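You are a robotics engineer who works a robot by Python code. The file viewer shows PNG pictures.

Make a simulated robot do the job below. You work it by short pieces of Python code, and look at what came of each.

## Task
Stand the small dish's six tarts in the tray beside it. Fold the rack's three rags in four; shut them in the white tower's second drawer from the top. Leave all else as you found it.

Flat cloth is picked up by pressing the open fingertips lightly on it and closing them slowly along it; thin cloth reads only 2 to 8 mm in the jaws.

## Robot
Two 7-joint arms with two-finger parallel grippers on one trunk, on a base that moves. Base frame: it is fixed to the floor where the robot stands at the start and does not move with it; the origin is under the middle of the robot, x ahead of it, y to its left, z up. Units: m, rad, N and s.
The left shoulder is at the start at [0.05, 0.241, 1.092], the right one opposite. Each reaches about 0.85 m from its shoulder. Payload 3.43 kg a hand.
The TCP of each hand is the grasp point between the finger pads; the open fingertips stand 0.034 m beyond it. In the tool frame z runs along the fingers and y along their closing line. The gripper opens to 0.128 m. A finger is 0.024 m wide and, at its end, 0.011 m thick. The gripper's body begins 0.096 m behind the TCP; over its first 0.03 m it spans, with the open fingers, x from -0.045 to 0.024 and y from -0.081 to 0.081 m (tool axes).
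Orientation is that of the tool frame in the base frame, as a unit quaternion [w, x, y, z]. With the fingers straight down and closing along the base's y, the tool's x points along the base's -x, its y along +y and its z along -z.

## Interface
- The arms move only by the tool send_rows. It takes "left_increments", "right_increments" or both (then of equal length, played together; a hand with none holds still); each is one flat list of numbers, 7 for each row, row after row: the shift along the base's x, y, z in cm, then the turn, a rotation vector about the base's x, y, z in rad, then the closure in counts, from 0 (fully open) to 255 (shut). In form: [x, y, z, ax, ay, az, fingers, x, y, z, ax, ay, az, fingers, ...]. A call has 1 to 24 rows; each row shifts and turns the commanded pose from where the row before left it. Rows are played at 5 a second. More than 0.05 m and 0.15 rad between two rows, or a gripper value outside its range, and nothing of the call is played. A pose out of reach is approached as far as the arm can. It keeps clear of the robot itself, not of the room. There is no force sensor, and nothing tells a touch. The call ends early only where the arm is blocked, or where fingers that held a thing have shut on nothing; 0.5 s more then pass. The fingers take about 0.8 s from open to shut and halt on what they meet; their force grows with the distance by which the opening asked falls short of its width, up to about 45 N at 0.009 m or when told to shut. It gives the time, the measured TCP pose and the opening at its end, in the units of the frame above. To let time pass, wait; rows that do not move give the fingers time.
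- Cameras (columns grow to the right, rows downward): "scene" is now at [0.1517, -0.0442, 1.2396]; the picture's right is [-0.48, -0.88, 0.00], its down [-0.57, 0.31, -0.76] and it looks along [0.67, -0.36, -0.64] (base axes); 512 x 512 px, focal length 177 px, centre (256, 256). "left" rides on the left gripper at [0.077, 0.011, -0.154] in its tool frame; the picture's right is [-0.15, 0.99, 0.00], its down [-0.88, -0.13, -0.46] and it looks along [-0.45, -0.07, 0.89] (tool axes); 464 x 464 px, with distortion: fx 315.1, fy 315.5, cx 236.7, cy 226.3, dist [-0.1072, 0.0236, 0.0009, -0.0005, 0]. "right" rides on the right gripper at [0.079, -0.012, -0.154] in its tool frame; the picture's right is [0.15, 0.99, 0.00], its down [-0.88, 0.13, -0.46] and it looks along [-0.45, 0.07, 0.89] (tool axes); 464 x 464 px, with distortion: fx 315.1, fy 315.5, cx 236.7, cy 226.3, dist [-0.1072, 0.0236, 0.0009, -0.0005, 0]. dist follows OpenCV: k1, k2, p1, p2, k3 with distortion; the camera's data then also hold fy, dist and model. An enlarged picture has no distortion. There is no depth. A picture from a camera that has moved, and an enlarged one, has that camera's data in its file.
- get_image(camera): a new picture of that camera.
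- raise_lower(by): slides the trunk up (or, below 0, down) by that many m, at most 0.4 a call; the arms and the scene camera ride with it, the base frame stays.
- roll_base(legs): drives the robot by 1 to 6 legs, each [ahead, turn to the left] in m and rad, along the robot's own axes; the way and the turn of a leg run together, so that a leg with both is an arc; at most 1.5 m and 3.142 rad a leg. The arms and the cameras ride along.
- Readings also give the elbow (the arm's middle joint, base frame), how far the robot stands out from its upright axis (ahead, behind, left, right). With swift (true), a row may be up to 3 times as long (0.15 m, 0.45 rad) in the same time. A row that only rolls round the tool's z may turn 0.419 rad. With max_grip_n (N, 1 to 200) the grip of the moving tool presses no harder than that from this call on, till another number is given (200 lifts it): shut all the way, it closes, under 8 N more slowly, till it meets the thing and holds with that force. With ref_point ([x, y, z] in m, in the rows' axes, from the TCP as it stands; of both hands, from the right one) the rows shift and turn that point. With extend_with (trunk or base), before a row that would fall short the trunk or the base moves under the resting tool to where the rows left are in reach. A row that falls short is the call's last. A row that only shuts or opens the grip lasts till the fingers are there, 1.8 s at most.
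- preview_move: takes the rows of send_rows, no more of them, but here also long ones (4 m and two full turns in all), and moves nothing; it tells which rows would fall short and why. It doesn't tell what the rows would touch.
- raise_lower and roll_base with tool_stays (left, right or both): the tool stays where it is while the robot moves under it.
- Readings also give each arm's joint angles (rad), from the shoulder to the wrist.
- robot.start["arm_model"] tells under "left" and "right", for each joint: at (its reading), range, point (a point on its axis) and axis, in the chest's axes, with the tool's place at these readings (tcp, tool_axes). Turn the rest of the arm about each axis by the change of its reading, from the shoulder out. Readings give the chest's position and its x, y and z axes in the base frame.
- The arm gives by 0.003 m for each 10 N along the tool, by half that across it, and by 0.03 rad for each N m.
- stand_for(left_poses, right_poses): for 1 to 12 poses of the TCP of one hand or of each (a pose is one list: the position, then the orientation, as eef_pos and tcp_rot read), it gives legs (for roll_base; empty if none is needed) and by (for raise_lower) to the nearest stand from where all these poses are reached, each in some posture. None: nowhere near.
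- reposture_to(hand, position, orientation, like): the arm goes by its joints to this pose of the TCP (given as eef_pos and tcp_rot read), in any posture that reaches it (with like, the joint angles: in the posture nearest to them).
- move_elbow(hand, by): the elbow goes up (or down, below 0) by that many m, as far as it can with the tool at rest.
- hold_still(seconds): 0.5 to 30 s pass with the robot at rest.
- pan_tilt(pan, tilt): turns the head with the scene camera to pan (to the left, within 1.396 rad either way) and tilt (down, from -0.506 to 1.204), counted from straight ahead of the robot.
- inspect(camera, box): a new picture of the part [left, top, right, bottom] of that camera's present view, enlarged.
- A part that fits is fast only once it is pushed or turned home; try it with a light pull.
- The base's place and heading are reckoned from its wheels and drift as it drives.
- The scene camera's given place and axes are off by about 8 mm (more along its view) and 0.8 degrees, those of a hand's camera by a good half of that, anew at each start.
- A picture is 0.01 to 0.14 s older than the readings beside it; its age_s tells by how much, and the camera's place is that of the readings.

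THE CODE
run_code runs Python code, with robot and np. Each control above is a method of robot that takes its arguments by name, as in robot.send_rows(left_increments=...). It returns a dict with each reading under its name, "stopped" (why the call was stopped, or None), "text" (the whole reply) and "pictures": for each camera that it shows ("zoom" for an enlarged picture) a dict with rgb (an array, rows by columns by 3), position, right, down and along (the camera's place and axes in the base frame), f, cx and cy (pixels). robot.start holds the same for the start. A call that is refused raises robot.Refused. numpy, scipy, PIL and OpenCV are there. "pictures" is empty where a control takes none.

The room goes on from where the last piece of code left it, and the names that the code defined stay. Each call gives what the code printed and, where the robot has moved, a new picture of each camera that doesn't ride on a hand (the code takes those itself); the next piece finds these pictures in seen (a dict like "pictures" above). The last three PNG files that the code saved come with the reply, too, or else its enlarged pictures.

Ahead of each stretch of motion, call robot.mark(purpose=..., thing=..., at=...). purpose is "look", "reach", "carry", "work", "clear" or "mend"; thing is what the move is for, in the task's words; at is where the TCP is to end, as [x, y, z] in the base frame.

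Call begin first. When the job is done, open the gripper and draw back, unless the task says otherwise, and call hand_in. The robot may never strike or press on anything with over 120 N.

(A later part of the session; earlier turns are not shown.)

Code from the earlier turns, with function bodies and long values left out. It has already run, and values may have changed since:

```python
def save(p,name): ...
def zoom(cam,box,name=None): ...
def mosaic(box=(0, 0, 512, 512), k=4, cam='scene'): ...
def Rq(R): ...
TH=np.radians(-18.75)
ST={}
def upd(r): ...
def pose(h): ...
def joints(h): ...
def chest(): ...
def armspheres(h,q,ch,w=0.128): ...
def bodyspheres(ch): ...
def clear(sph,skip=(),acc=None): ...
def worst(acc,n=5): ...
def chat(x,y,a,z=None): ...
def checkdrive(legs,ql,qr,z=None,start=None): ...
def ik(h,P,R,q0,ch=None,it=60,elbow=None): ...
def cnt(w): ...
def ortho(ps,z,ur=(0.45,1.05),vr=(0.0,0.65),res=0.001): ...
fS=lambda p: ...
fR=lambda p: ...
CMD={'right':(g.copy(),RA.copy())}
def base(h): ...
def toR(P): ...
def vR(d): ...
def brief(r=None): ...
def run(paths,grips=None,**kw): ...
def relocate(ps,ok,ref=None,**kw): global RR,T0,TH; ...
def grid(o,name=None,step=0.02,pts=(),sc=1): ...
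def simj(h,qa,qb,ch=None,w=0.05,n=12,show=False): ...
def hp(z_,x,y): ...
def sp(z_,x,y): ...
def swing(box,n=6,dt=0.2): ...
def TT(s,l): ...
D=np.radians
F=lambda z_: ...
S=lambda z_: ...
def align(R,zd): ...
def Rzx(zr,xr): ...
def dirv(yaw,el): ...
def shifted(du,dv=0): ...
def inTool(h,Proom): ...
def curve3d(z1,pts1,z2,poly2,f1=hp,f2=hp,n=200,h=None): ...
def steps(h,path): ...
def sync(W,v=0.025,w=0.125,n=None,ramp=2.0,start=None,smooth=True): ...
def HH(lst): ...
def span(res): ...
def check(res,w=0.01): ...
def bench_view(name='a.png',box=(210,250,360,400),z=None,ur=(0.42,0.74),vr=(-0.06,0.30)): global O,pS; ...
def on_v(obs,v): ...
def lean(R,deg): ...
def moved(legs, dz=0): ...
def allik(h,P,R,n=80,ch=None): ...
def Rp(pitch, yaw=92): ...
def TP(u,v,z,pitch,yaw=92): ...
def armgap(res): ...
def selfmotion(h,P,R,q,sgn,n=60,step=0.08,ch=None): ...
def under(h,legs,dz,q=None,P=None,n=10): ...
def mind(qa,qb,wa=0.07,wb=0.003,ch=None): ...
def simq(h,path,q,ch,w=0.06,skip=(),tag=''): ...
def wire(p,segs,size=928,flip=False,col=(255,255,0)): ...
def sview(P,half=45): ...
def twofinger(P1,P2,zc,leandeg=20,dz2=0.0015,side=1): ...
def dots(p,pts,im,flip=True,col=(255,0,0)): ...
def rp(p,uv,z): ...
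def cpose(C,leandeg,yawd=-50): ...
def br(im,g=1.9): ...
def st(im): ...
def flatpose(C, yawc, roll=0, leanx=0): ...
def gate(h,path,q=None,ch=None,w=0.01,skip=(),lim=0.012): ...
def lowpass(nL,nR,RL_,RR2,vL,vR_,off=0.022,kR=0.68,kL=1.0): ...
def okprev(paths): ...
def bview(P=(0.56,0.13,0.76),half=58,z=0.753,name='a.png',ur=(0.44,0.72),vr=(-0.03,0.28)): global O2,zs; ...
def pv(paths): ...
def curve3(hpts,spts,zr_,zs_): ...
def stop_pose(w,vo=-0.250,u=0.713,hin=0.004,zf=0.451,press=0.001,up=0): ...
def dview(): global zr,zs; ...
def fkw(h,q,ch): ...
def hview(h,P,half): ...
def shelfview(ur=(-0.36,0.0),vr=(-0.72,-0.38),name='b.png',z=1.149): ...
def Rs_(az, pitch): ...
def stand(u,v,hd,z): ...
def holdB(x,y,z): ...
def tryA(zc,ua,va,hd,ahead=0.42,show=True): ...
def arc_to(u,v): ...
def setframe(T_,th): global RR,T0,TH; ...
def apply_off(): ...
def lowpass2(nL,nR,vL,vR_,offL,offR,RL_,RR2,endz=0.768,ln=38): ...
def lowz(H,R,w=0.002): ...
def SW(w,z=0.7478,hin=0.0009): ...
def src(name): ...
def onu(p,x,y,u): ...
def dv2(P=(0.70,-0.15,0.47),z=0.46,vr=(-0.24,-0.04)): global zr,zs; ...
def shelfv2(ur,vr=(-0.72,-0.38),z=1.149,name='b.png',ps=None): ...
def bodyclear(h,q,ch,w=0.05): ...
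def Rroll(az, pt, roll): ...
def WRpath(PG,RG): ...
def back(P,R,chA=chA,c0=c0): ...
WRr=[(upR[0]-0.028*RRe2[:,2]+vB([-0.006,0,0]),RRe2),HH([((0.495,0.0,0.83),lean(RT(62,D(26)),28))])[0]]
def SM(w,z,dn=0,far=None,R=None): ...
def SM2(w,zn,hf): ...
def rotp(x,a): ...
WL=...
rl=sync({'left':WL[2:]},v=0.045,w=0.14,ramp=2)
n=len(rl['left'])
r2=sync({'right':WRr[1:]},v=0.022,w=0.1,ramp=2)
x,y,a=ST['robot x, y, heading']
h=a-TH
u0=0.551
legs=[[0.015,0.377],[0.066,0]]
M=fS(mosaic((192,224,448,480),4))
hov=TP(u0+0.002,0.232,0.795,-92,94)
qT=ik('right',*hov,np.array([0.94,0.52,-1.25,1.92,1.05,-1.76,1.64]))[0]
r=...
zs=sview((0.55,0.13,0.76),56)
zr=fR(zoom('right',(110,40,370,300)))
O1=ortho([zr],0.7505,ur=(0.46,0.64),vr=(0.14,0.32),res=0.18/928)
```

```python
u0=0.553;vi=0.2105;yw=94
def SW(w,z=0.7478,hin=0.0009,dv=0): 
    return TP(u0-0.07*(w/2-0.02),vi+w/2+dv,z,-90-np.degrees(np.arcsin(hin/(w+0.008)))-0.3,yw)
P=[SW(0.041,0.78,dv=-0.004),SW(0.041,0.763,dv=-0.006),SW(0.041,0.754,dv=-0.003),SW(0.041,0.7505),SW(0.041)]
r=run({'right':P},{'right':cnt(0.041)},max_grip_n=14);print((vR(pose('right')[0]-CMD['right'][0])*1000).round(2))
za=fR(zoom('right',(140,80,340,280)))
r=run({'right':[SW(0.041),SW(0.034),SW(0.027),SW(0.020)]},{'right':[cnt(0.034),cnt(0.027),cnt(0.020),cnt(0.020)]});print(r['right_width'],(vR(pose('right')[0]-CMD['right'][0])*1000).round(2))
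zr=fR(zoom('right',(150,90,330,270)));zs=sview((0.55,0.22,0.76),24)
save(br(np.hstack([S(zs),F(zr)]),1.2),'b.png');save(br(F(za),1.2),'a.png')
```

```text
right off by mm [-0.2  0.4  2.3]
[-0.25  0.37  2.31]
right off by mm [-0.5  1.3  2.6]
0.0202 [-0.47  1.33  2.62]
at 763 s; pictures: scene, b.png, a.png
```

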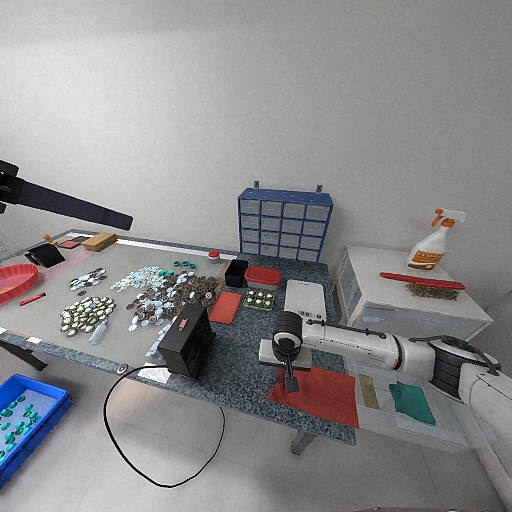

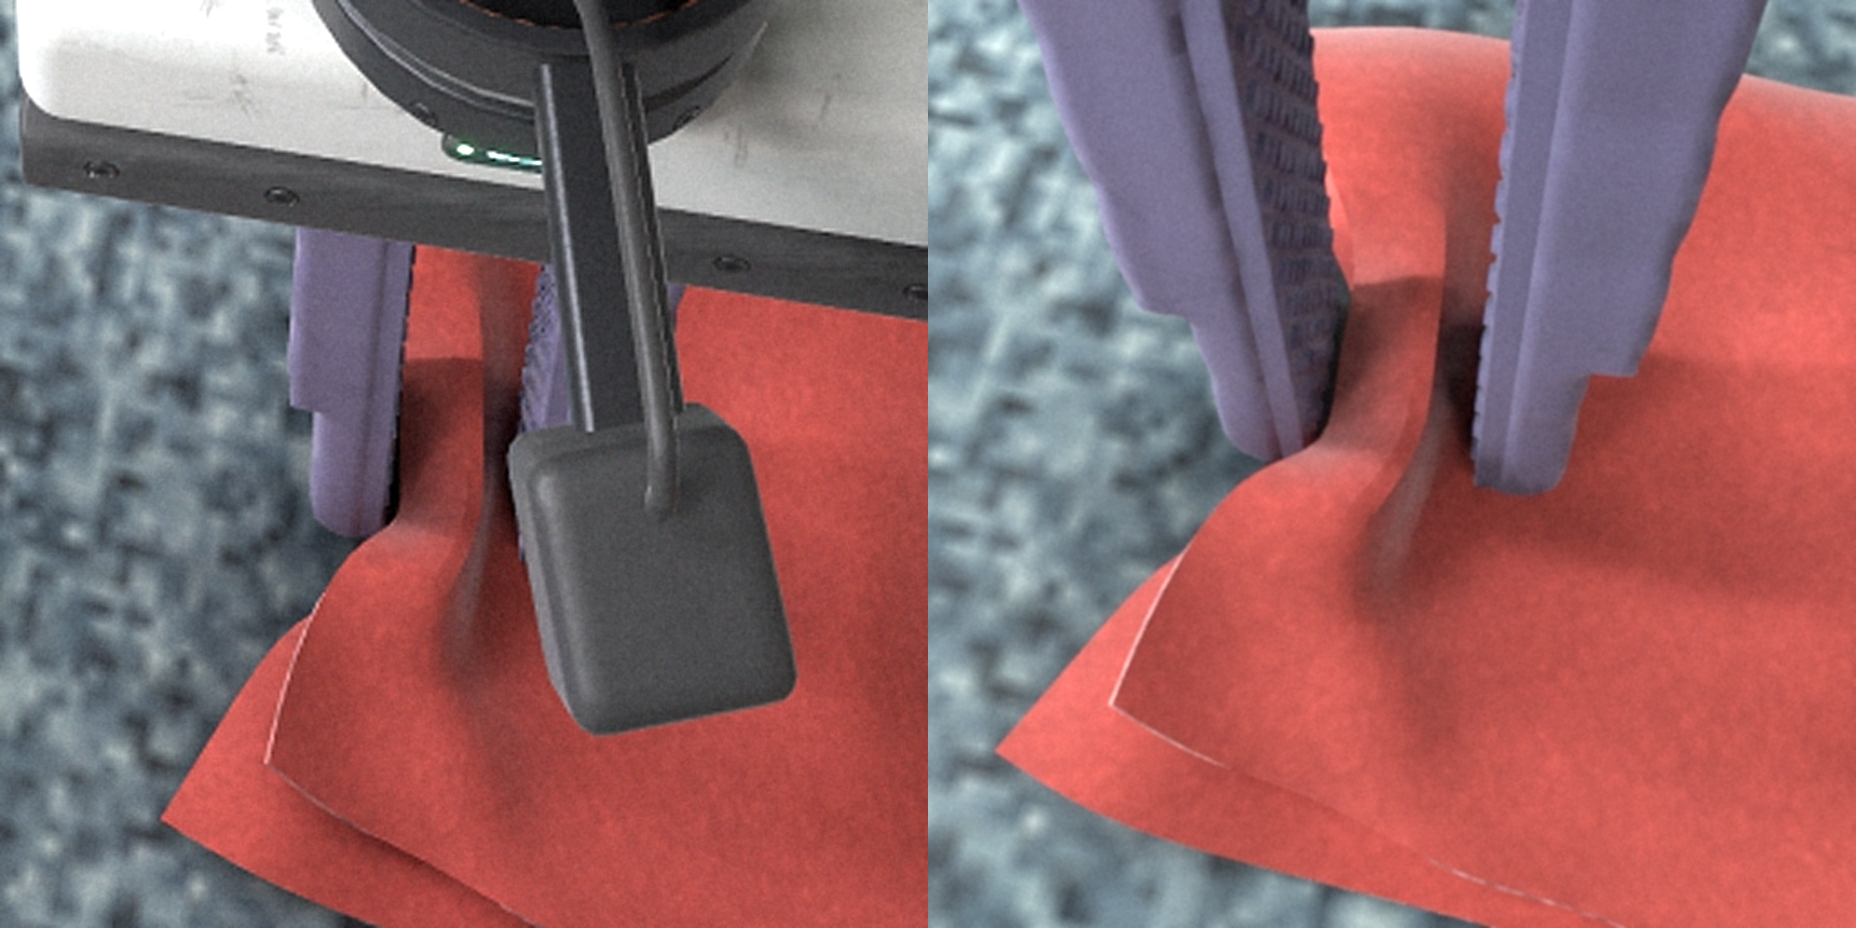

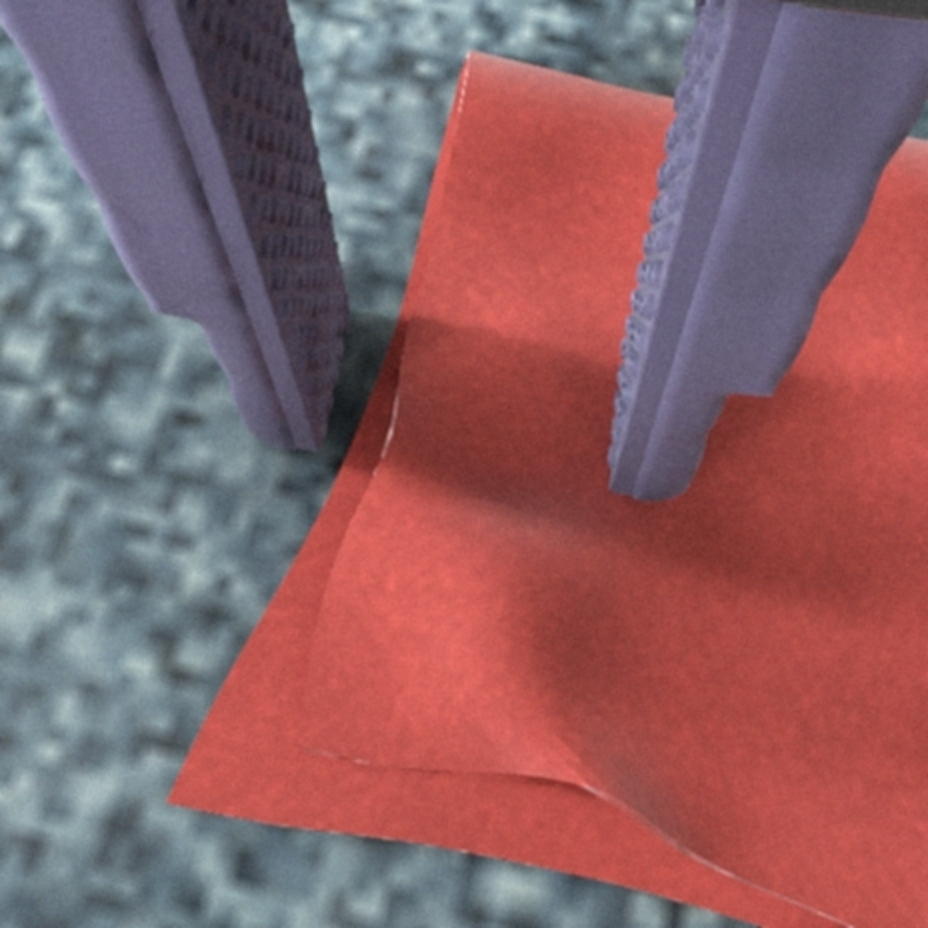

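```python
P2=[TP(u0,vi+0.008,0.748,-92.8,yw),TP(u0,vi+0.0057,0.748,-93,yw),TP(u0,vi+0.0035,0.7485,-93,yw),TP(u0,vi+0.0035,0.7485,-93,yw)]
r=run({'right':P2},{'right':[cnt(0.013),255,255,255]},max_grip_n=14);print(r['right_width'],r['stopped'])
if r['right_width']>0.006:
    r=run({'right':[base('right')]},{'right':255});print(r['right_width'])
za=fR(zoom('right',(160,110,320,270)))
Wall=[TP(u0,vi+0.0005,0.768,-91,yw),TP(u0,0.198,0.795,-88,93.5)]
robot.mark(purpose='work',thing='red rag: second fold',at=[float(x) for x in TP(0.549,0.036,0.77,-30,92)[0]])
if 0.002<r['right_width']<0.008:
    r=run(sync({'right':Wall},v=0.012,w=0.11));print(r['right_width'],r['stopped'])
zs=sview((0.55,0.17,0.77),38);zr=fR(zoom('right',(130,60,350,280)))
save(br(np.hstack([S(zs),F(zr)]),1.2),'a.png');save(F(za),'b.png')
```

```text
right off by mm [-0.2  1.7  1.9]
0.0109 None
right off by mm [-0.2  1.7  1.9]
0.0109
at 764 s; pictures: scene, a.png, b.png
```

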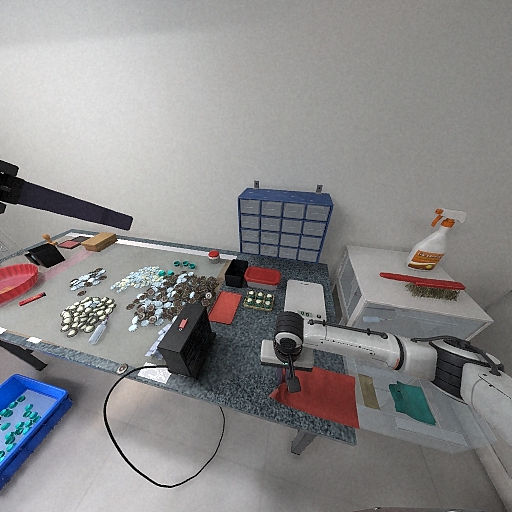

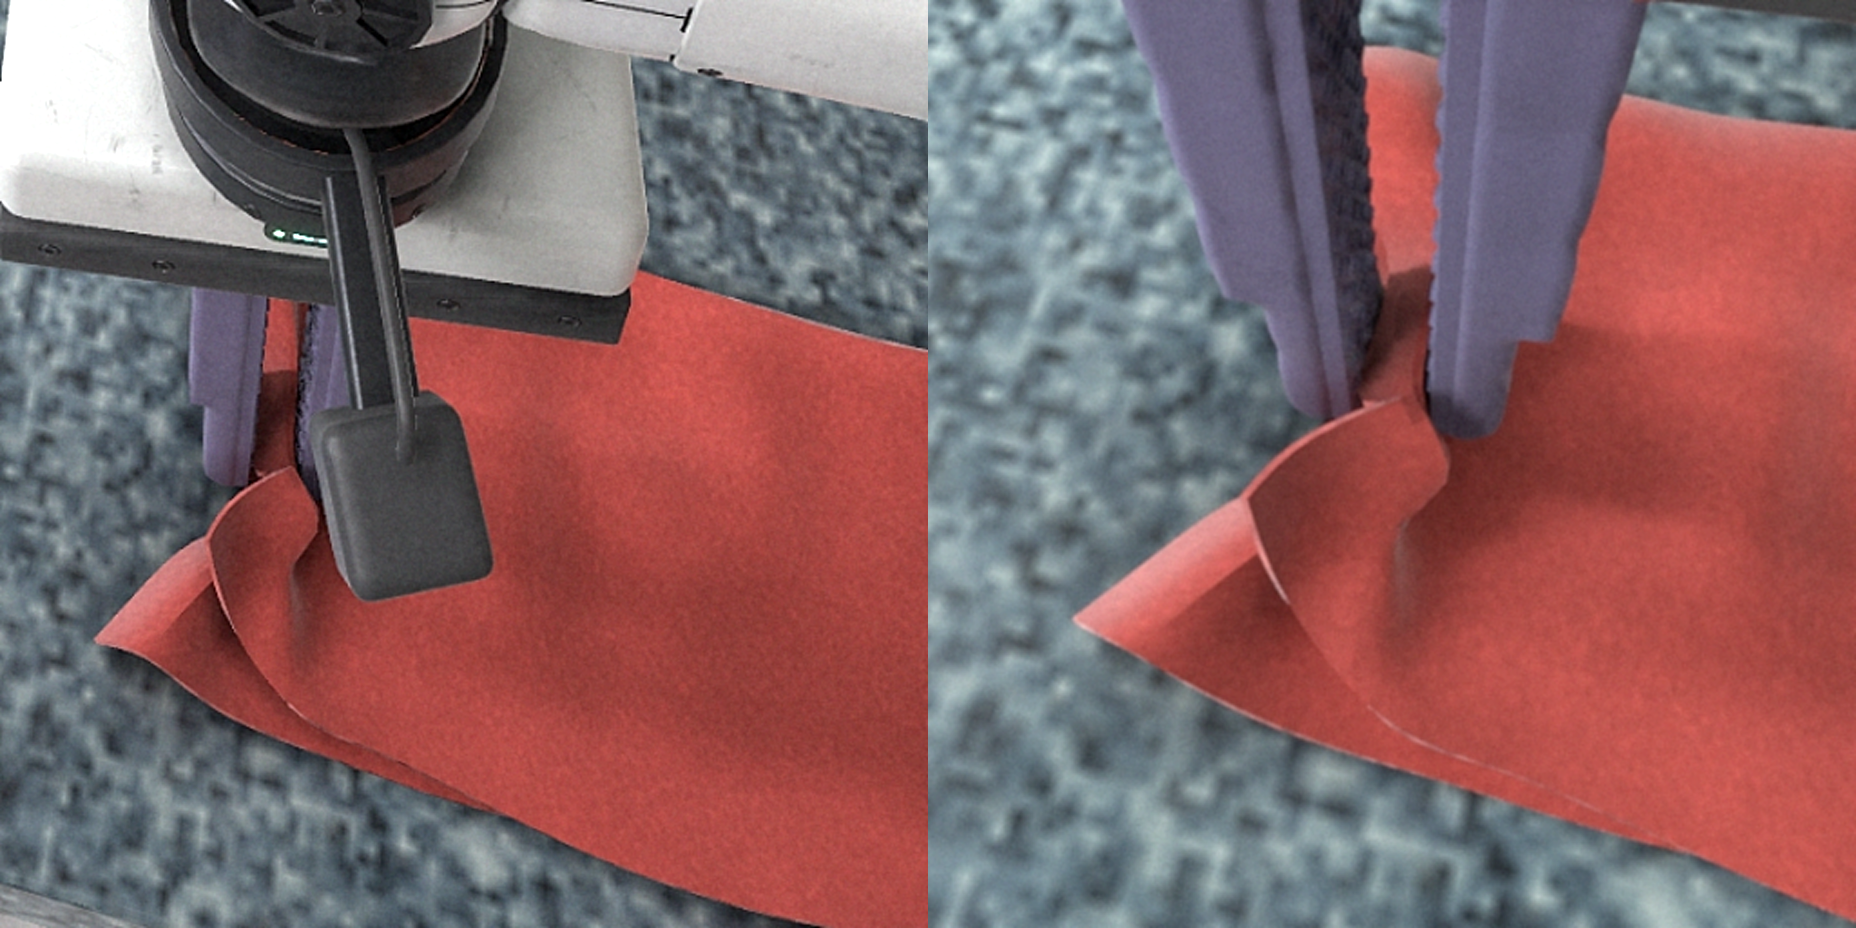

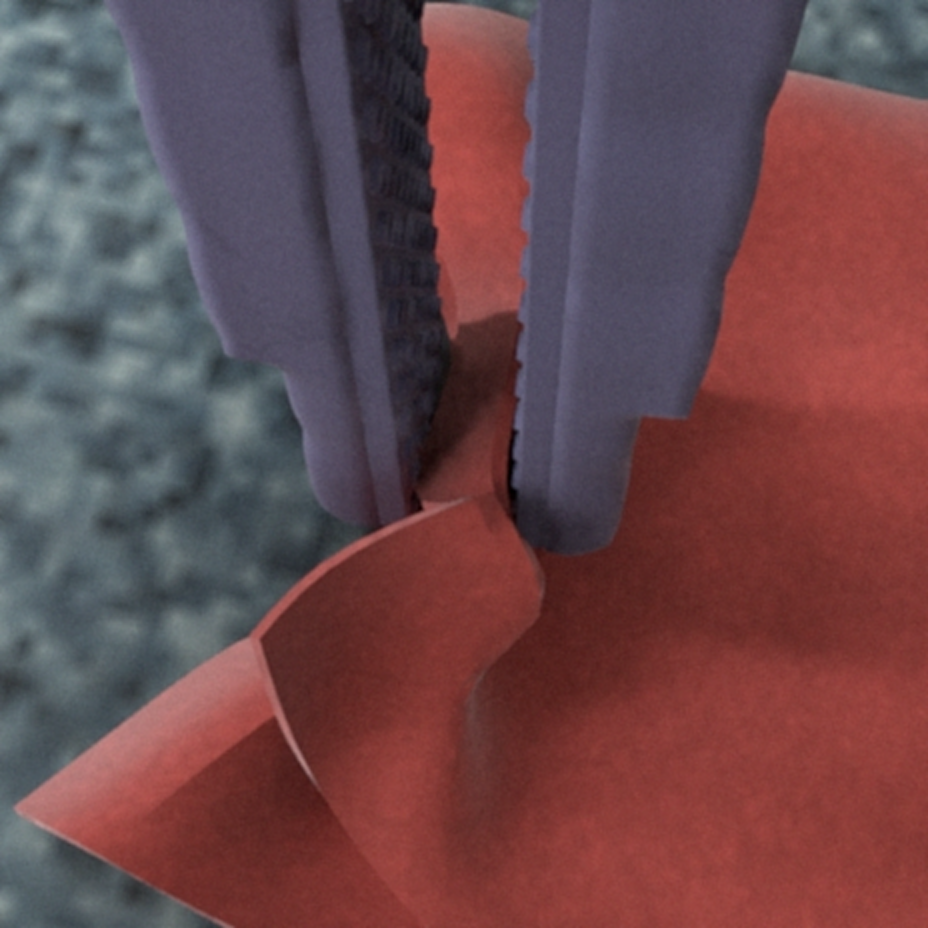

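```python
r=run({'right':[TP(u0,vi+0.0045,0.7492,-93,yw),TP(u0,vi+0.004,0.7495,-93,yw)]},{'right':255},max_grip_n=22);print(r['right_width'],r['stopped'])
if r['right_width']>0.006:
    r=run({'right':[base('right')]},{'right':255});print(r['right_width'])
za=fR(zoom('right',(160,110,320,270)));zs=sview((0.55,0.21,0.76),24)
save(br(np.hstack([S(zs),F(za)]),1.2),'a.png')
```

```text
right off by mm [0.1 0.7 1.2]
0.0049 None
at 765 s; pictures: scene, a.png
```

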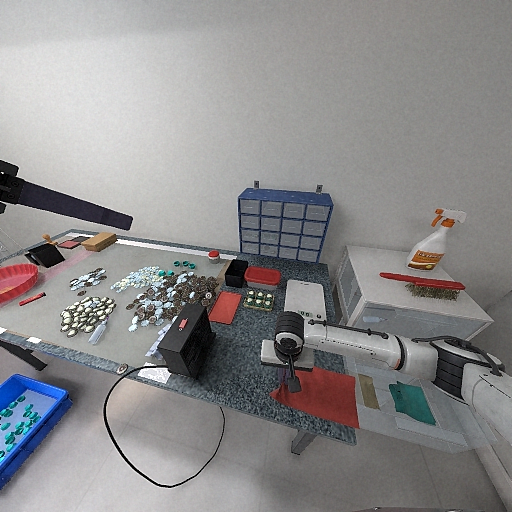

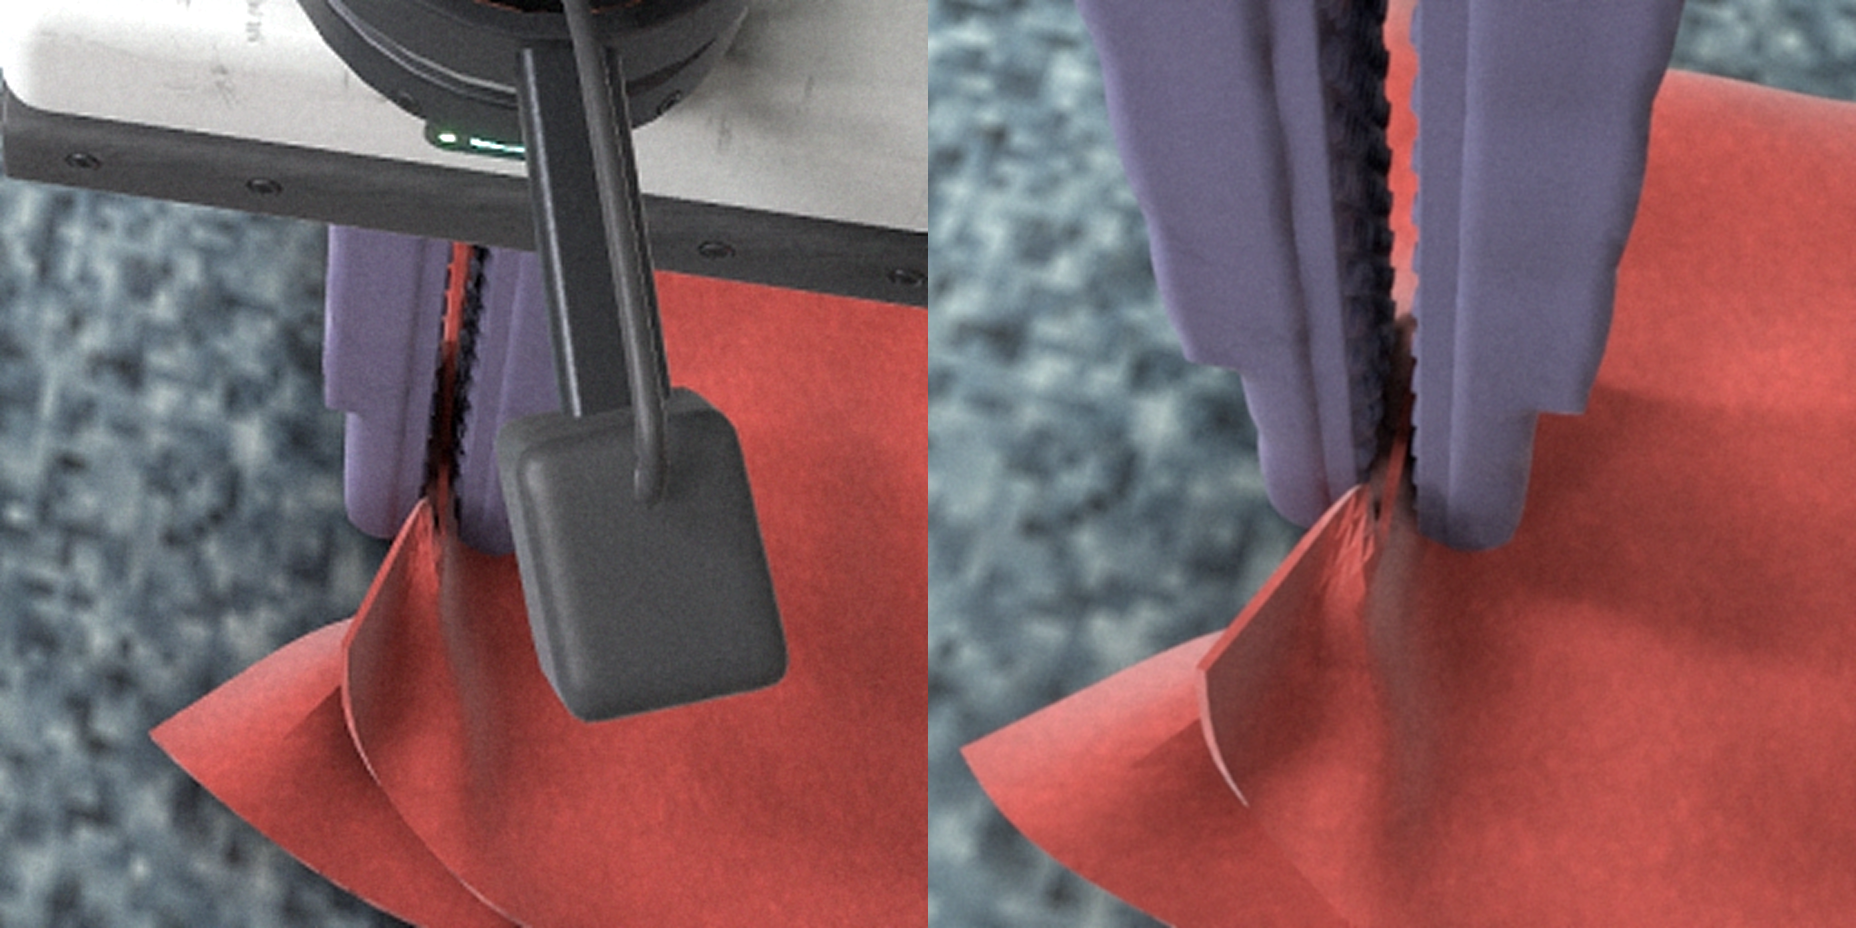

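```python
r=run(sync({'right':Wall},v=0.012,w=0.11),max_grip_n=15);print(r['right_width'],r['stopped'])
zs=sview((0.55,0.17,0.77),38);zr=fR(zoom('right',(130,60,350,280)))
save(br(np.hstack([S(zs),F(zr)]),1.2),'a.png')
```

```text
0.0058 None
at 767 s; pictures: scene, a.png
```

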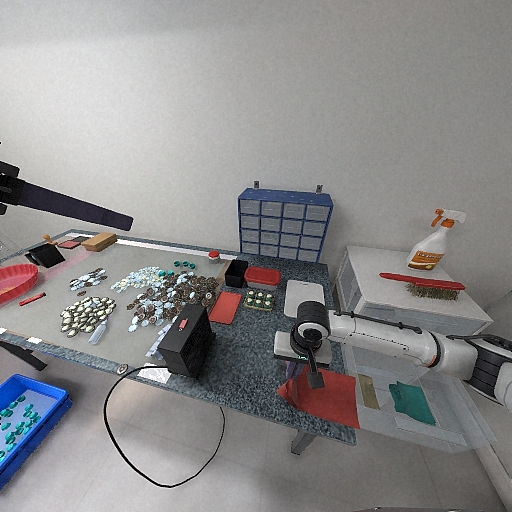

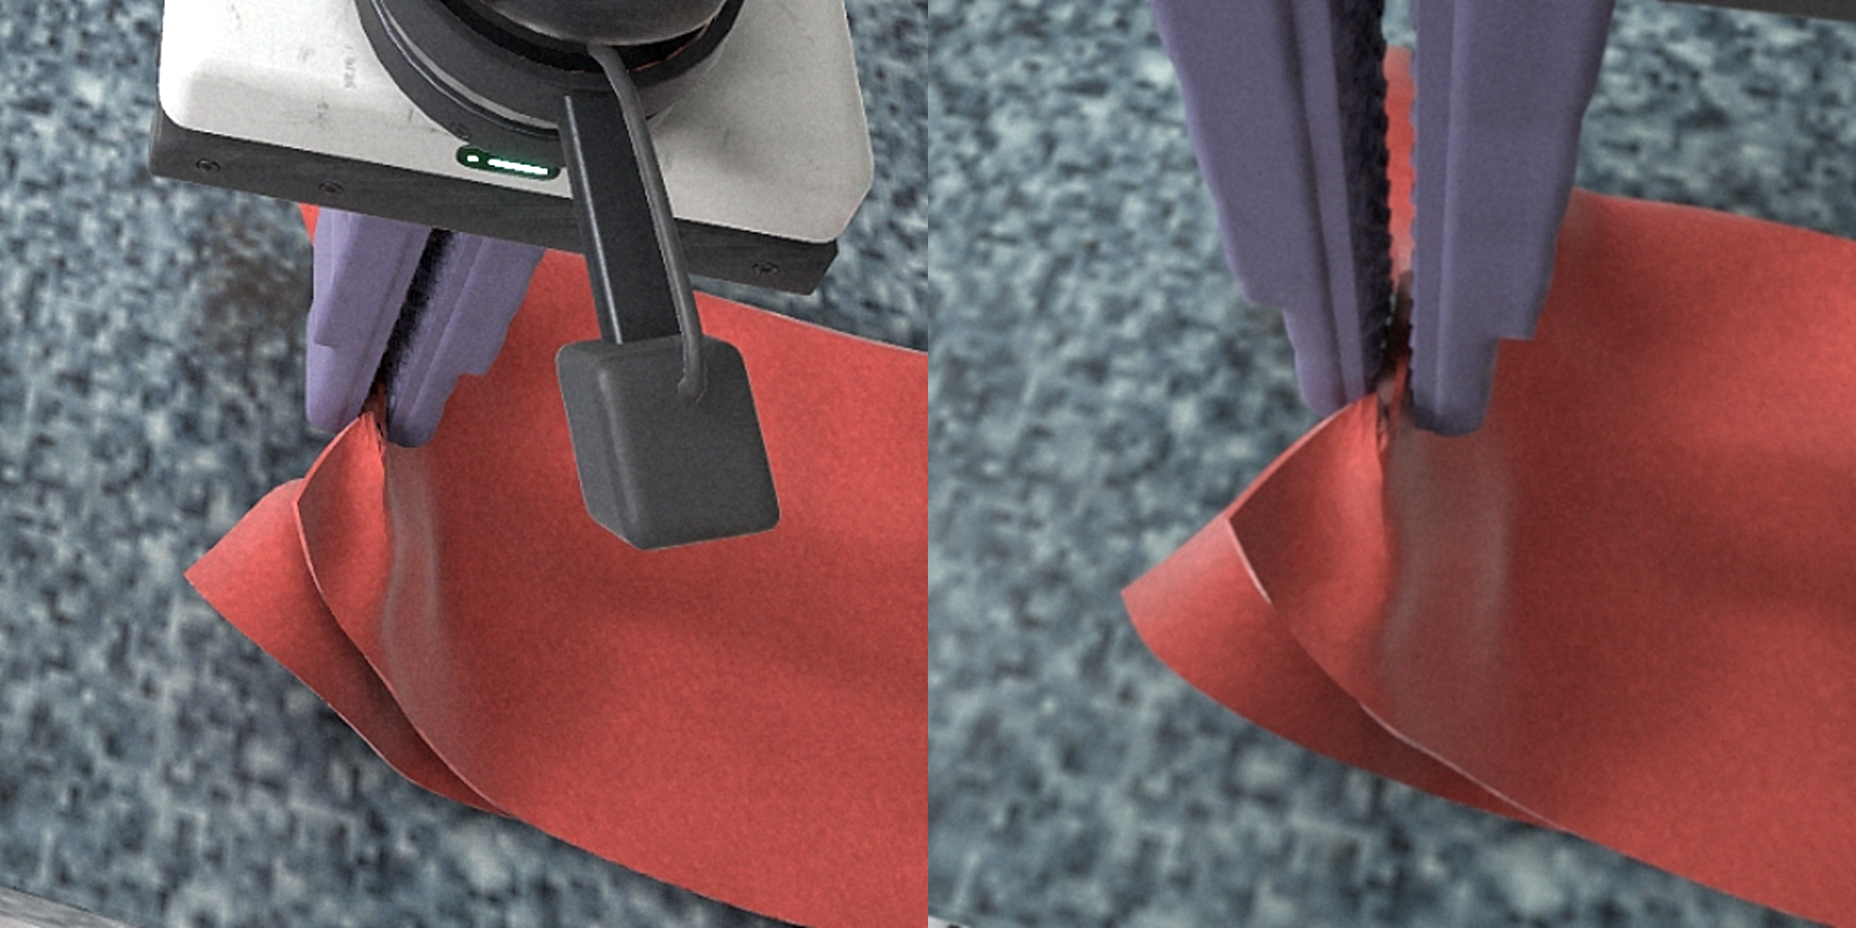

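```python
Wall=[TP(0.552,0.166,0.820,-82,93),TP(0.551,0.124,0.831,-73,92),TP(0.549,0.085,0.817,-61,91)]
rr=sync({'right':Wall},v=0.016,w=0.1);gate('right',rr['right'],w=0.005,skip=[('bench','finger')]);okprev(rr)
r=run(rr);print(r['right_width'],r['stopped'],joints('right').round(2))
bview(P=(0.55,0.09,0.77),half=52,ur=(0.45,0.67),vr=(-0.03,0.19));zr=fR(zoom('right',(90,40,370,320)));save(F(zr),'b.png')
```

```text
right err 0.0 q [ 0.47  1.52 -1.1   2.19  1.48 -0.67  0.87] [('leg', 'r.finger', 0.09), ('post', 'r.fore', 0.104), ('post', 'r.upper', 0.104)]
every row is in reach
0.0054 None [ 0.46  1.52 -1.1   2.19  1.48 -0.67  0.87]
at 769 s; pictures: scene, a.png, b.png
```

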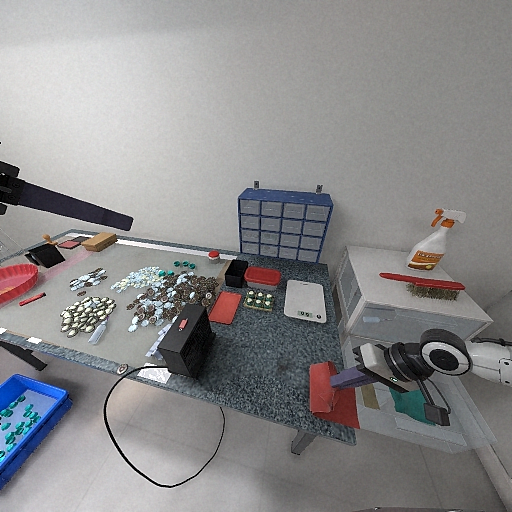

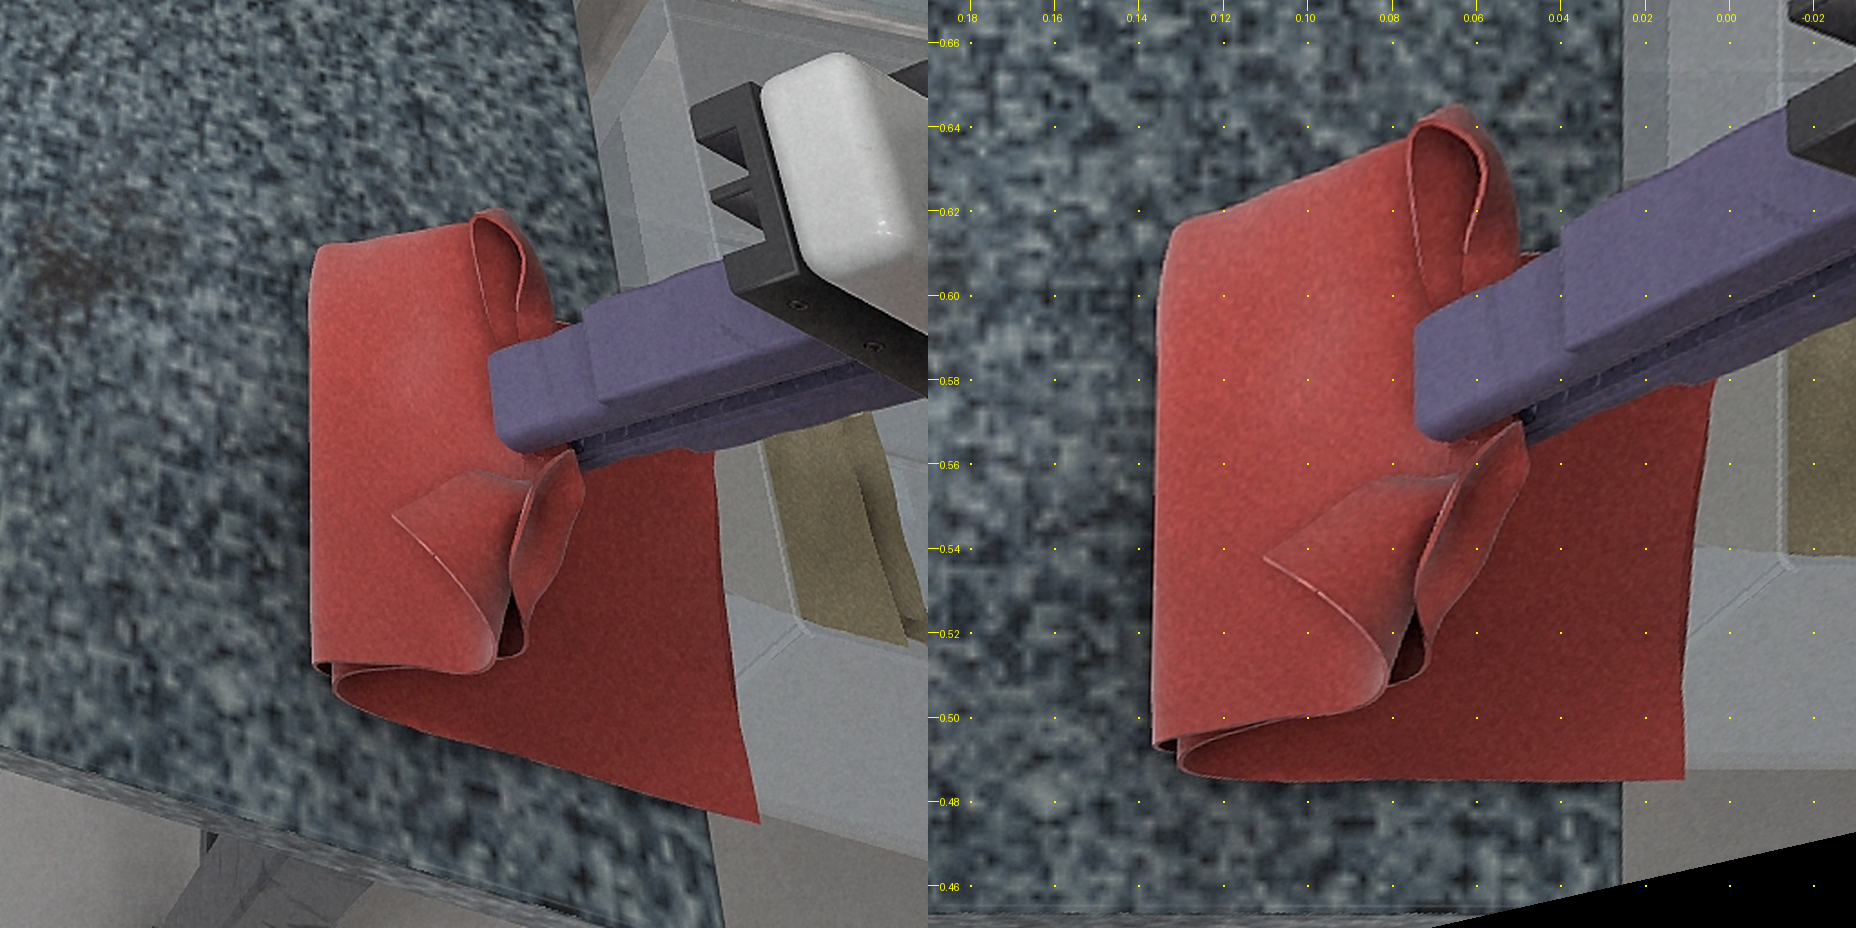

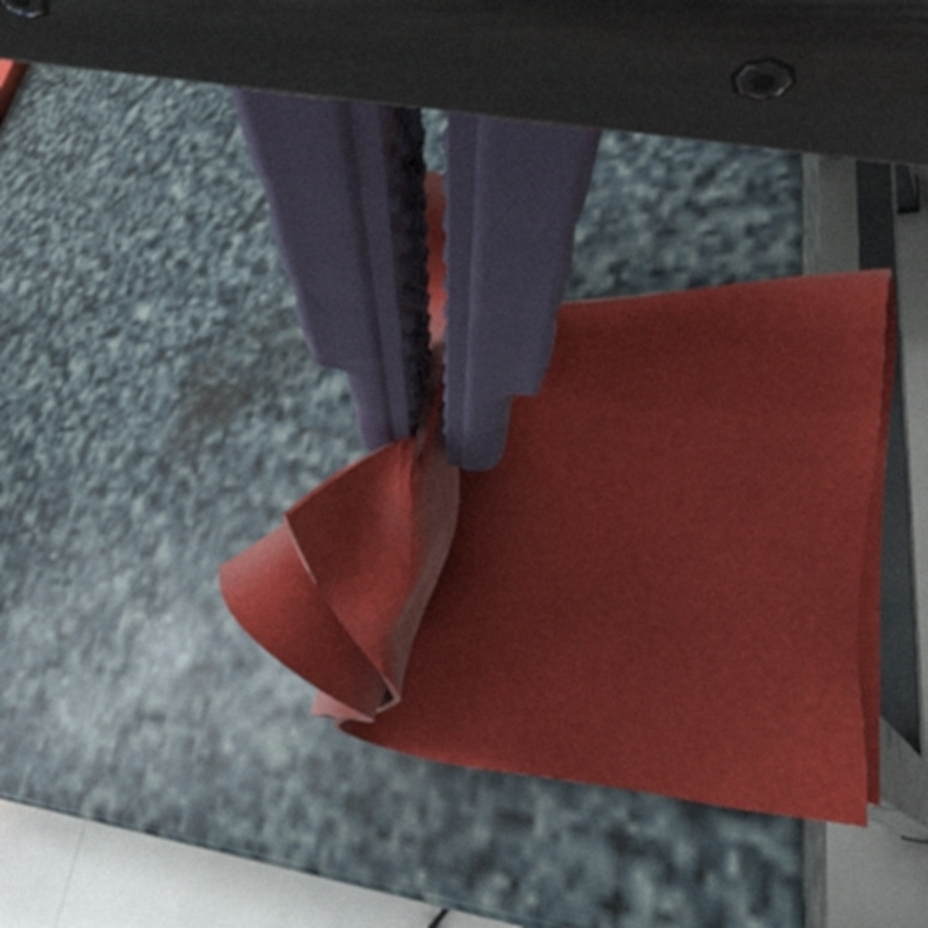

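```python
c0=chest();q=joints('right')
for k in np.linspace(0,1,8): q,e,_=ik('right',*base('right'),q,(c0[0]+[0,0,-0.22*k],c0[1]))
c2=(c0[0]+[0,0,-0.22],c0[1]);print(q.round(2),e)
W2=[TP(0.548,0.055,0.795,-46,90),TP(0.548,0.038,0.772,-28,90)]
rr=sync({'right':W2},v=0.014,w=0.1);simq('right',rr['right'],q,c2,0.005,skip=[('bench','finger')])
acc={};clear(armspheres('left',joints('left'),c2),acc=acc);clear(bodyspheres(c2),acc=acc);print(worst(acc));assert worst(acc)[0][2]>0.05
robot.mark(purpose='work',thing='red rag: second fold',at=[float(x) for x in W2[-1][0]])
P0=base('right')
r=upd(robot.raise_lower(by=-0.22,tool_stays='right'));CMD.clear();print(r['stopped'],r['right_width'],vR(pose('right')[0]-P0[0])*1000)
rr=sync({'right':W2},v=0.014,w=0.1);gate('right',rr['right'],w=0.005,skip=[('bench','finger')]);okprev(rr)
r=run(rr);print(r['right_width'],r['stopped'],joints('right').round(2))
bview(P=(0.55,0.06,0.76),half=66,ur=(0.45,0.67),vr=(-0.04,0.18));zr=fR(zoom('right',(90,40,370,320)));save(br(F(zr),1.3),'b.png')
```

```text
[ 0.81  1.77 -0.68  2.36  2.06 -1.15  0.93] 1.8437314887085883e-11
 right err 0.0 q [ 1.08  1.97 -1.62  2.07  2.81 -0.95 -0.33] elb [ 0.31 -0.3   1.05] [('leg', 'r.finger', 0.044), ('post', 'r.fore', 0.066), ('post', 'r.upper', 0.066), ('shelf', 'r.fore', 0.074)]
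[('leg', 'knee', 0.097), ('heater', 'l.finger', 0.104), ('bench', 'hip', 0.138), ('leg', 'wheel', 0.183), ('heater', 'l.body', 0.187)]
None 0.0054 [-0.2321 -0.0769  1.2629]
right err 0.0 q [ 1.1   1.97 -1.63  2.07  2.8  -0.95 -0.32] [('leg', 'r.finger', 0.044), ('post', 'r.fore', 0.066), ('post', 'r.upper', 0.066)]
every row is in reach
0.0053 None [ 1.17  1.98 -1.69  2.08  2.76 -0.95 -0.28]
at 775 s; pictures: scene, a.png, b.png
```

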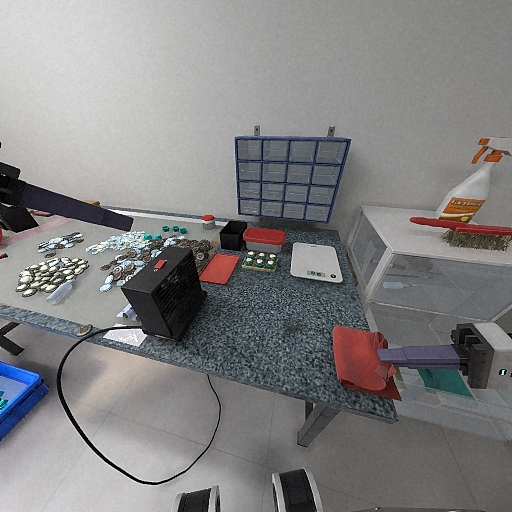

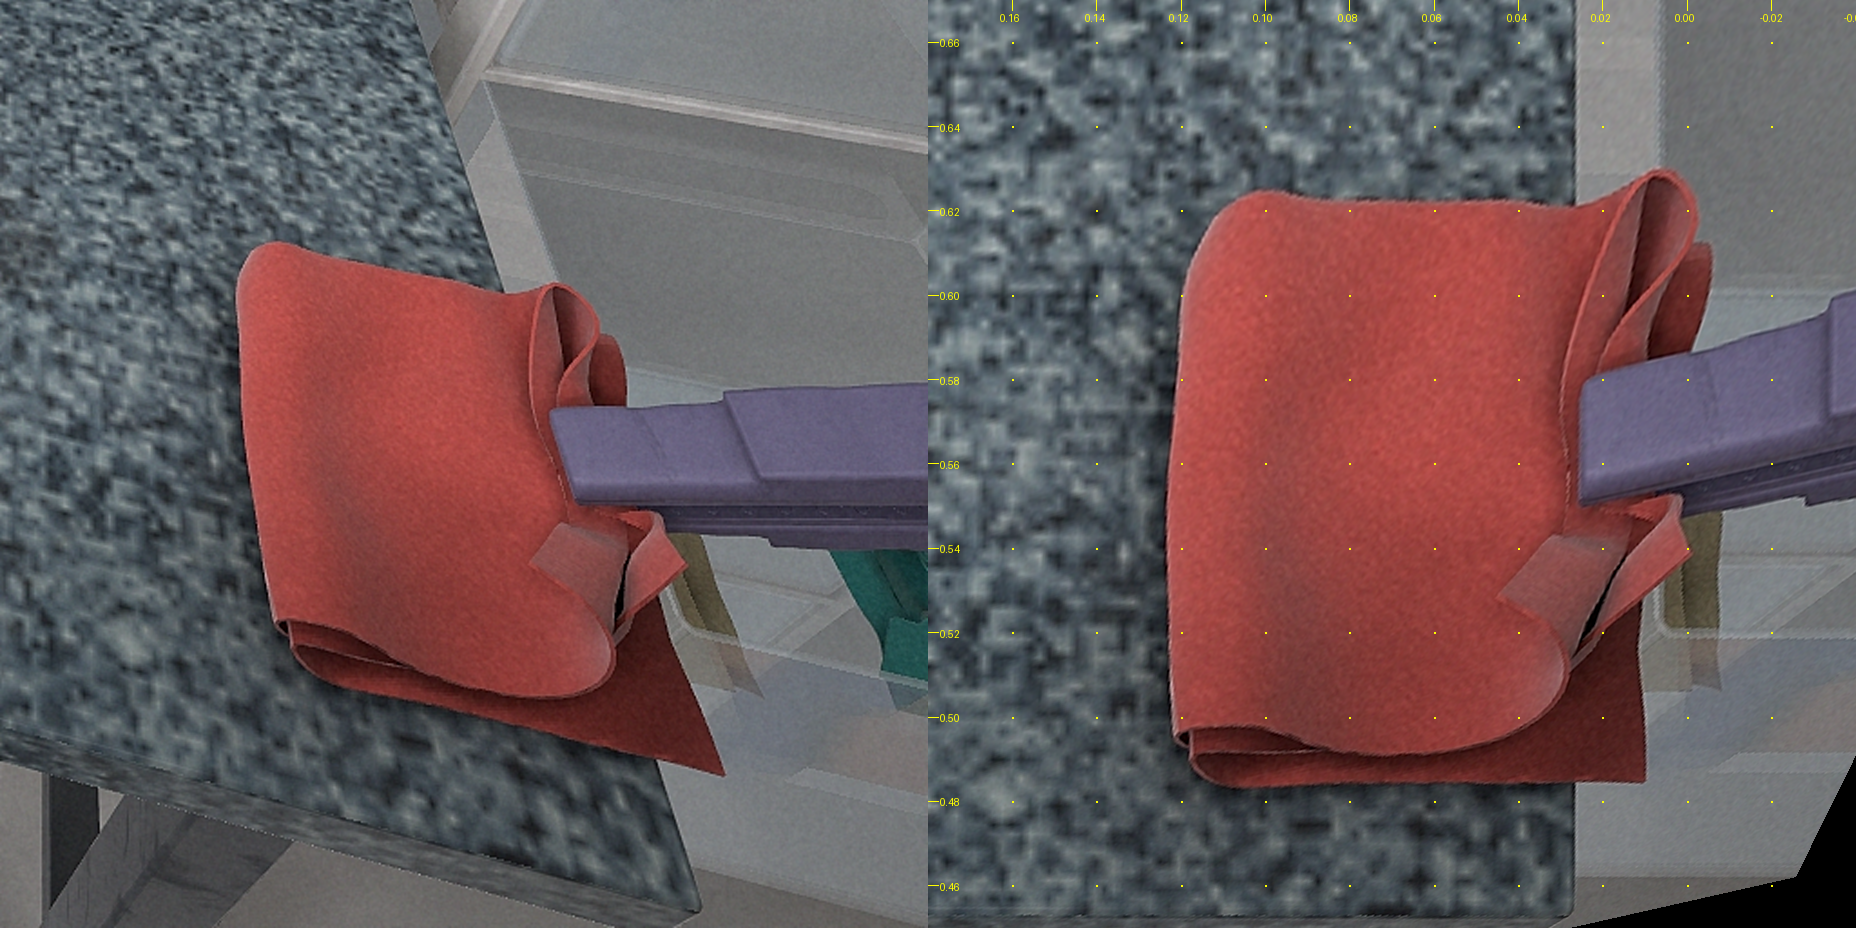

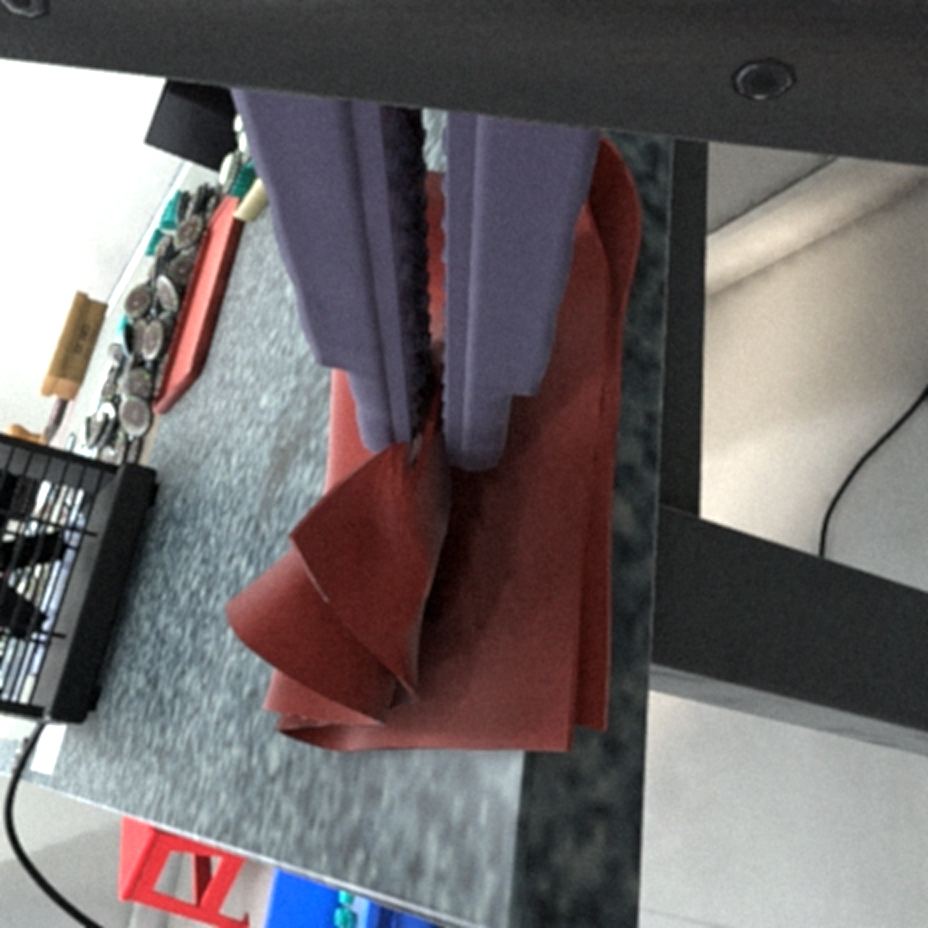

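```python
uu=0.548
robot.mark(purpose='clear',thing='red rag',at=[float(x) for x in TP(uu,-0.035,0.772,-27,90)[0]])
P=[TP(uu,0.037,0.772,-28,90),TP(uu,0.037,0.775,-28,90),TP(uu,0.034,0.777,-28,90),TP(uu,0.024,0.777,-28,90),TP(uu,0.008,0.776,-27,90),TP(uu,-0.010,0.774,-27,90),TP(uu,-0.026,0.773,-27,90),TP(uu,-0.035,0.772,-27,90)]
G=[cnt(0.022)]*4+[cnt(0.028),cnt(0.04),cnt(0.055),cnt(0.068)]
gate('right',P,w=0.022,skip=[('bench','finger')]);okprev({'right':P})
r=run({'right':P[:3]},{'right':G[:3]});print(r['right_width'],r['stopped'],joints('right').round(2))
zs=sview((0.55,0.04,0.765),48);zr=fR(zoom('right',(110,60,350,300)));save(br(np.hstack([S(zs),F(zr)]),1.3),'b.png')
```

```text
right err 0.0 q [ 1.2   2.02 -1.74  1.86  2.82 -1.2  -0.42] [('leg', 'r.finger', 0.04), ('post', 'r.fore', 0.065), ('post', 'r.upper', 0.065)]
every row is in reach
0.0223 None [ 1.18  1.98 -1.68  2.07  2.77 -0.97 -0.28]
at 776 s; pictures: scene, b.png
```

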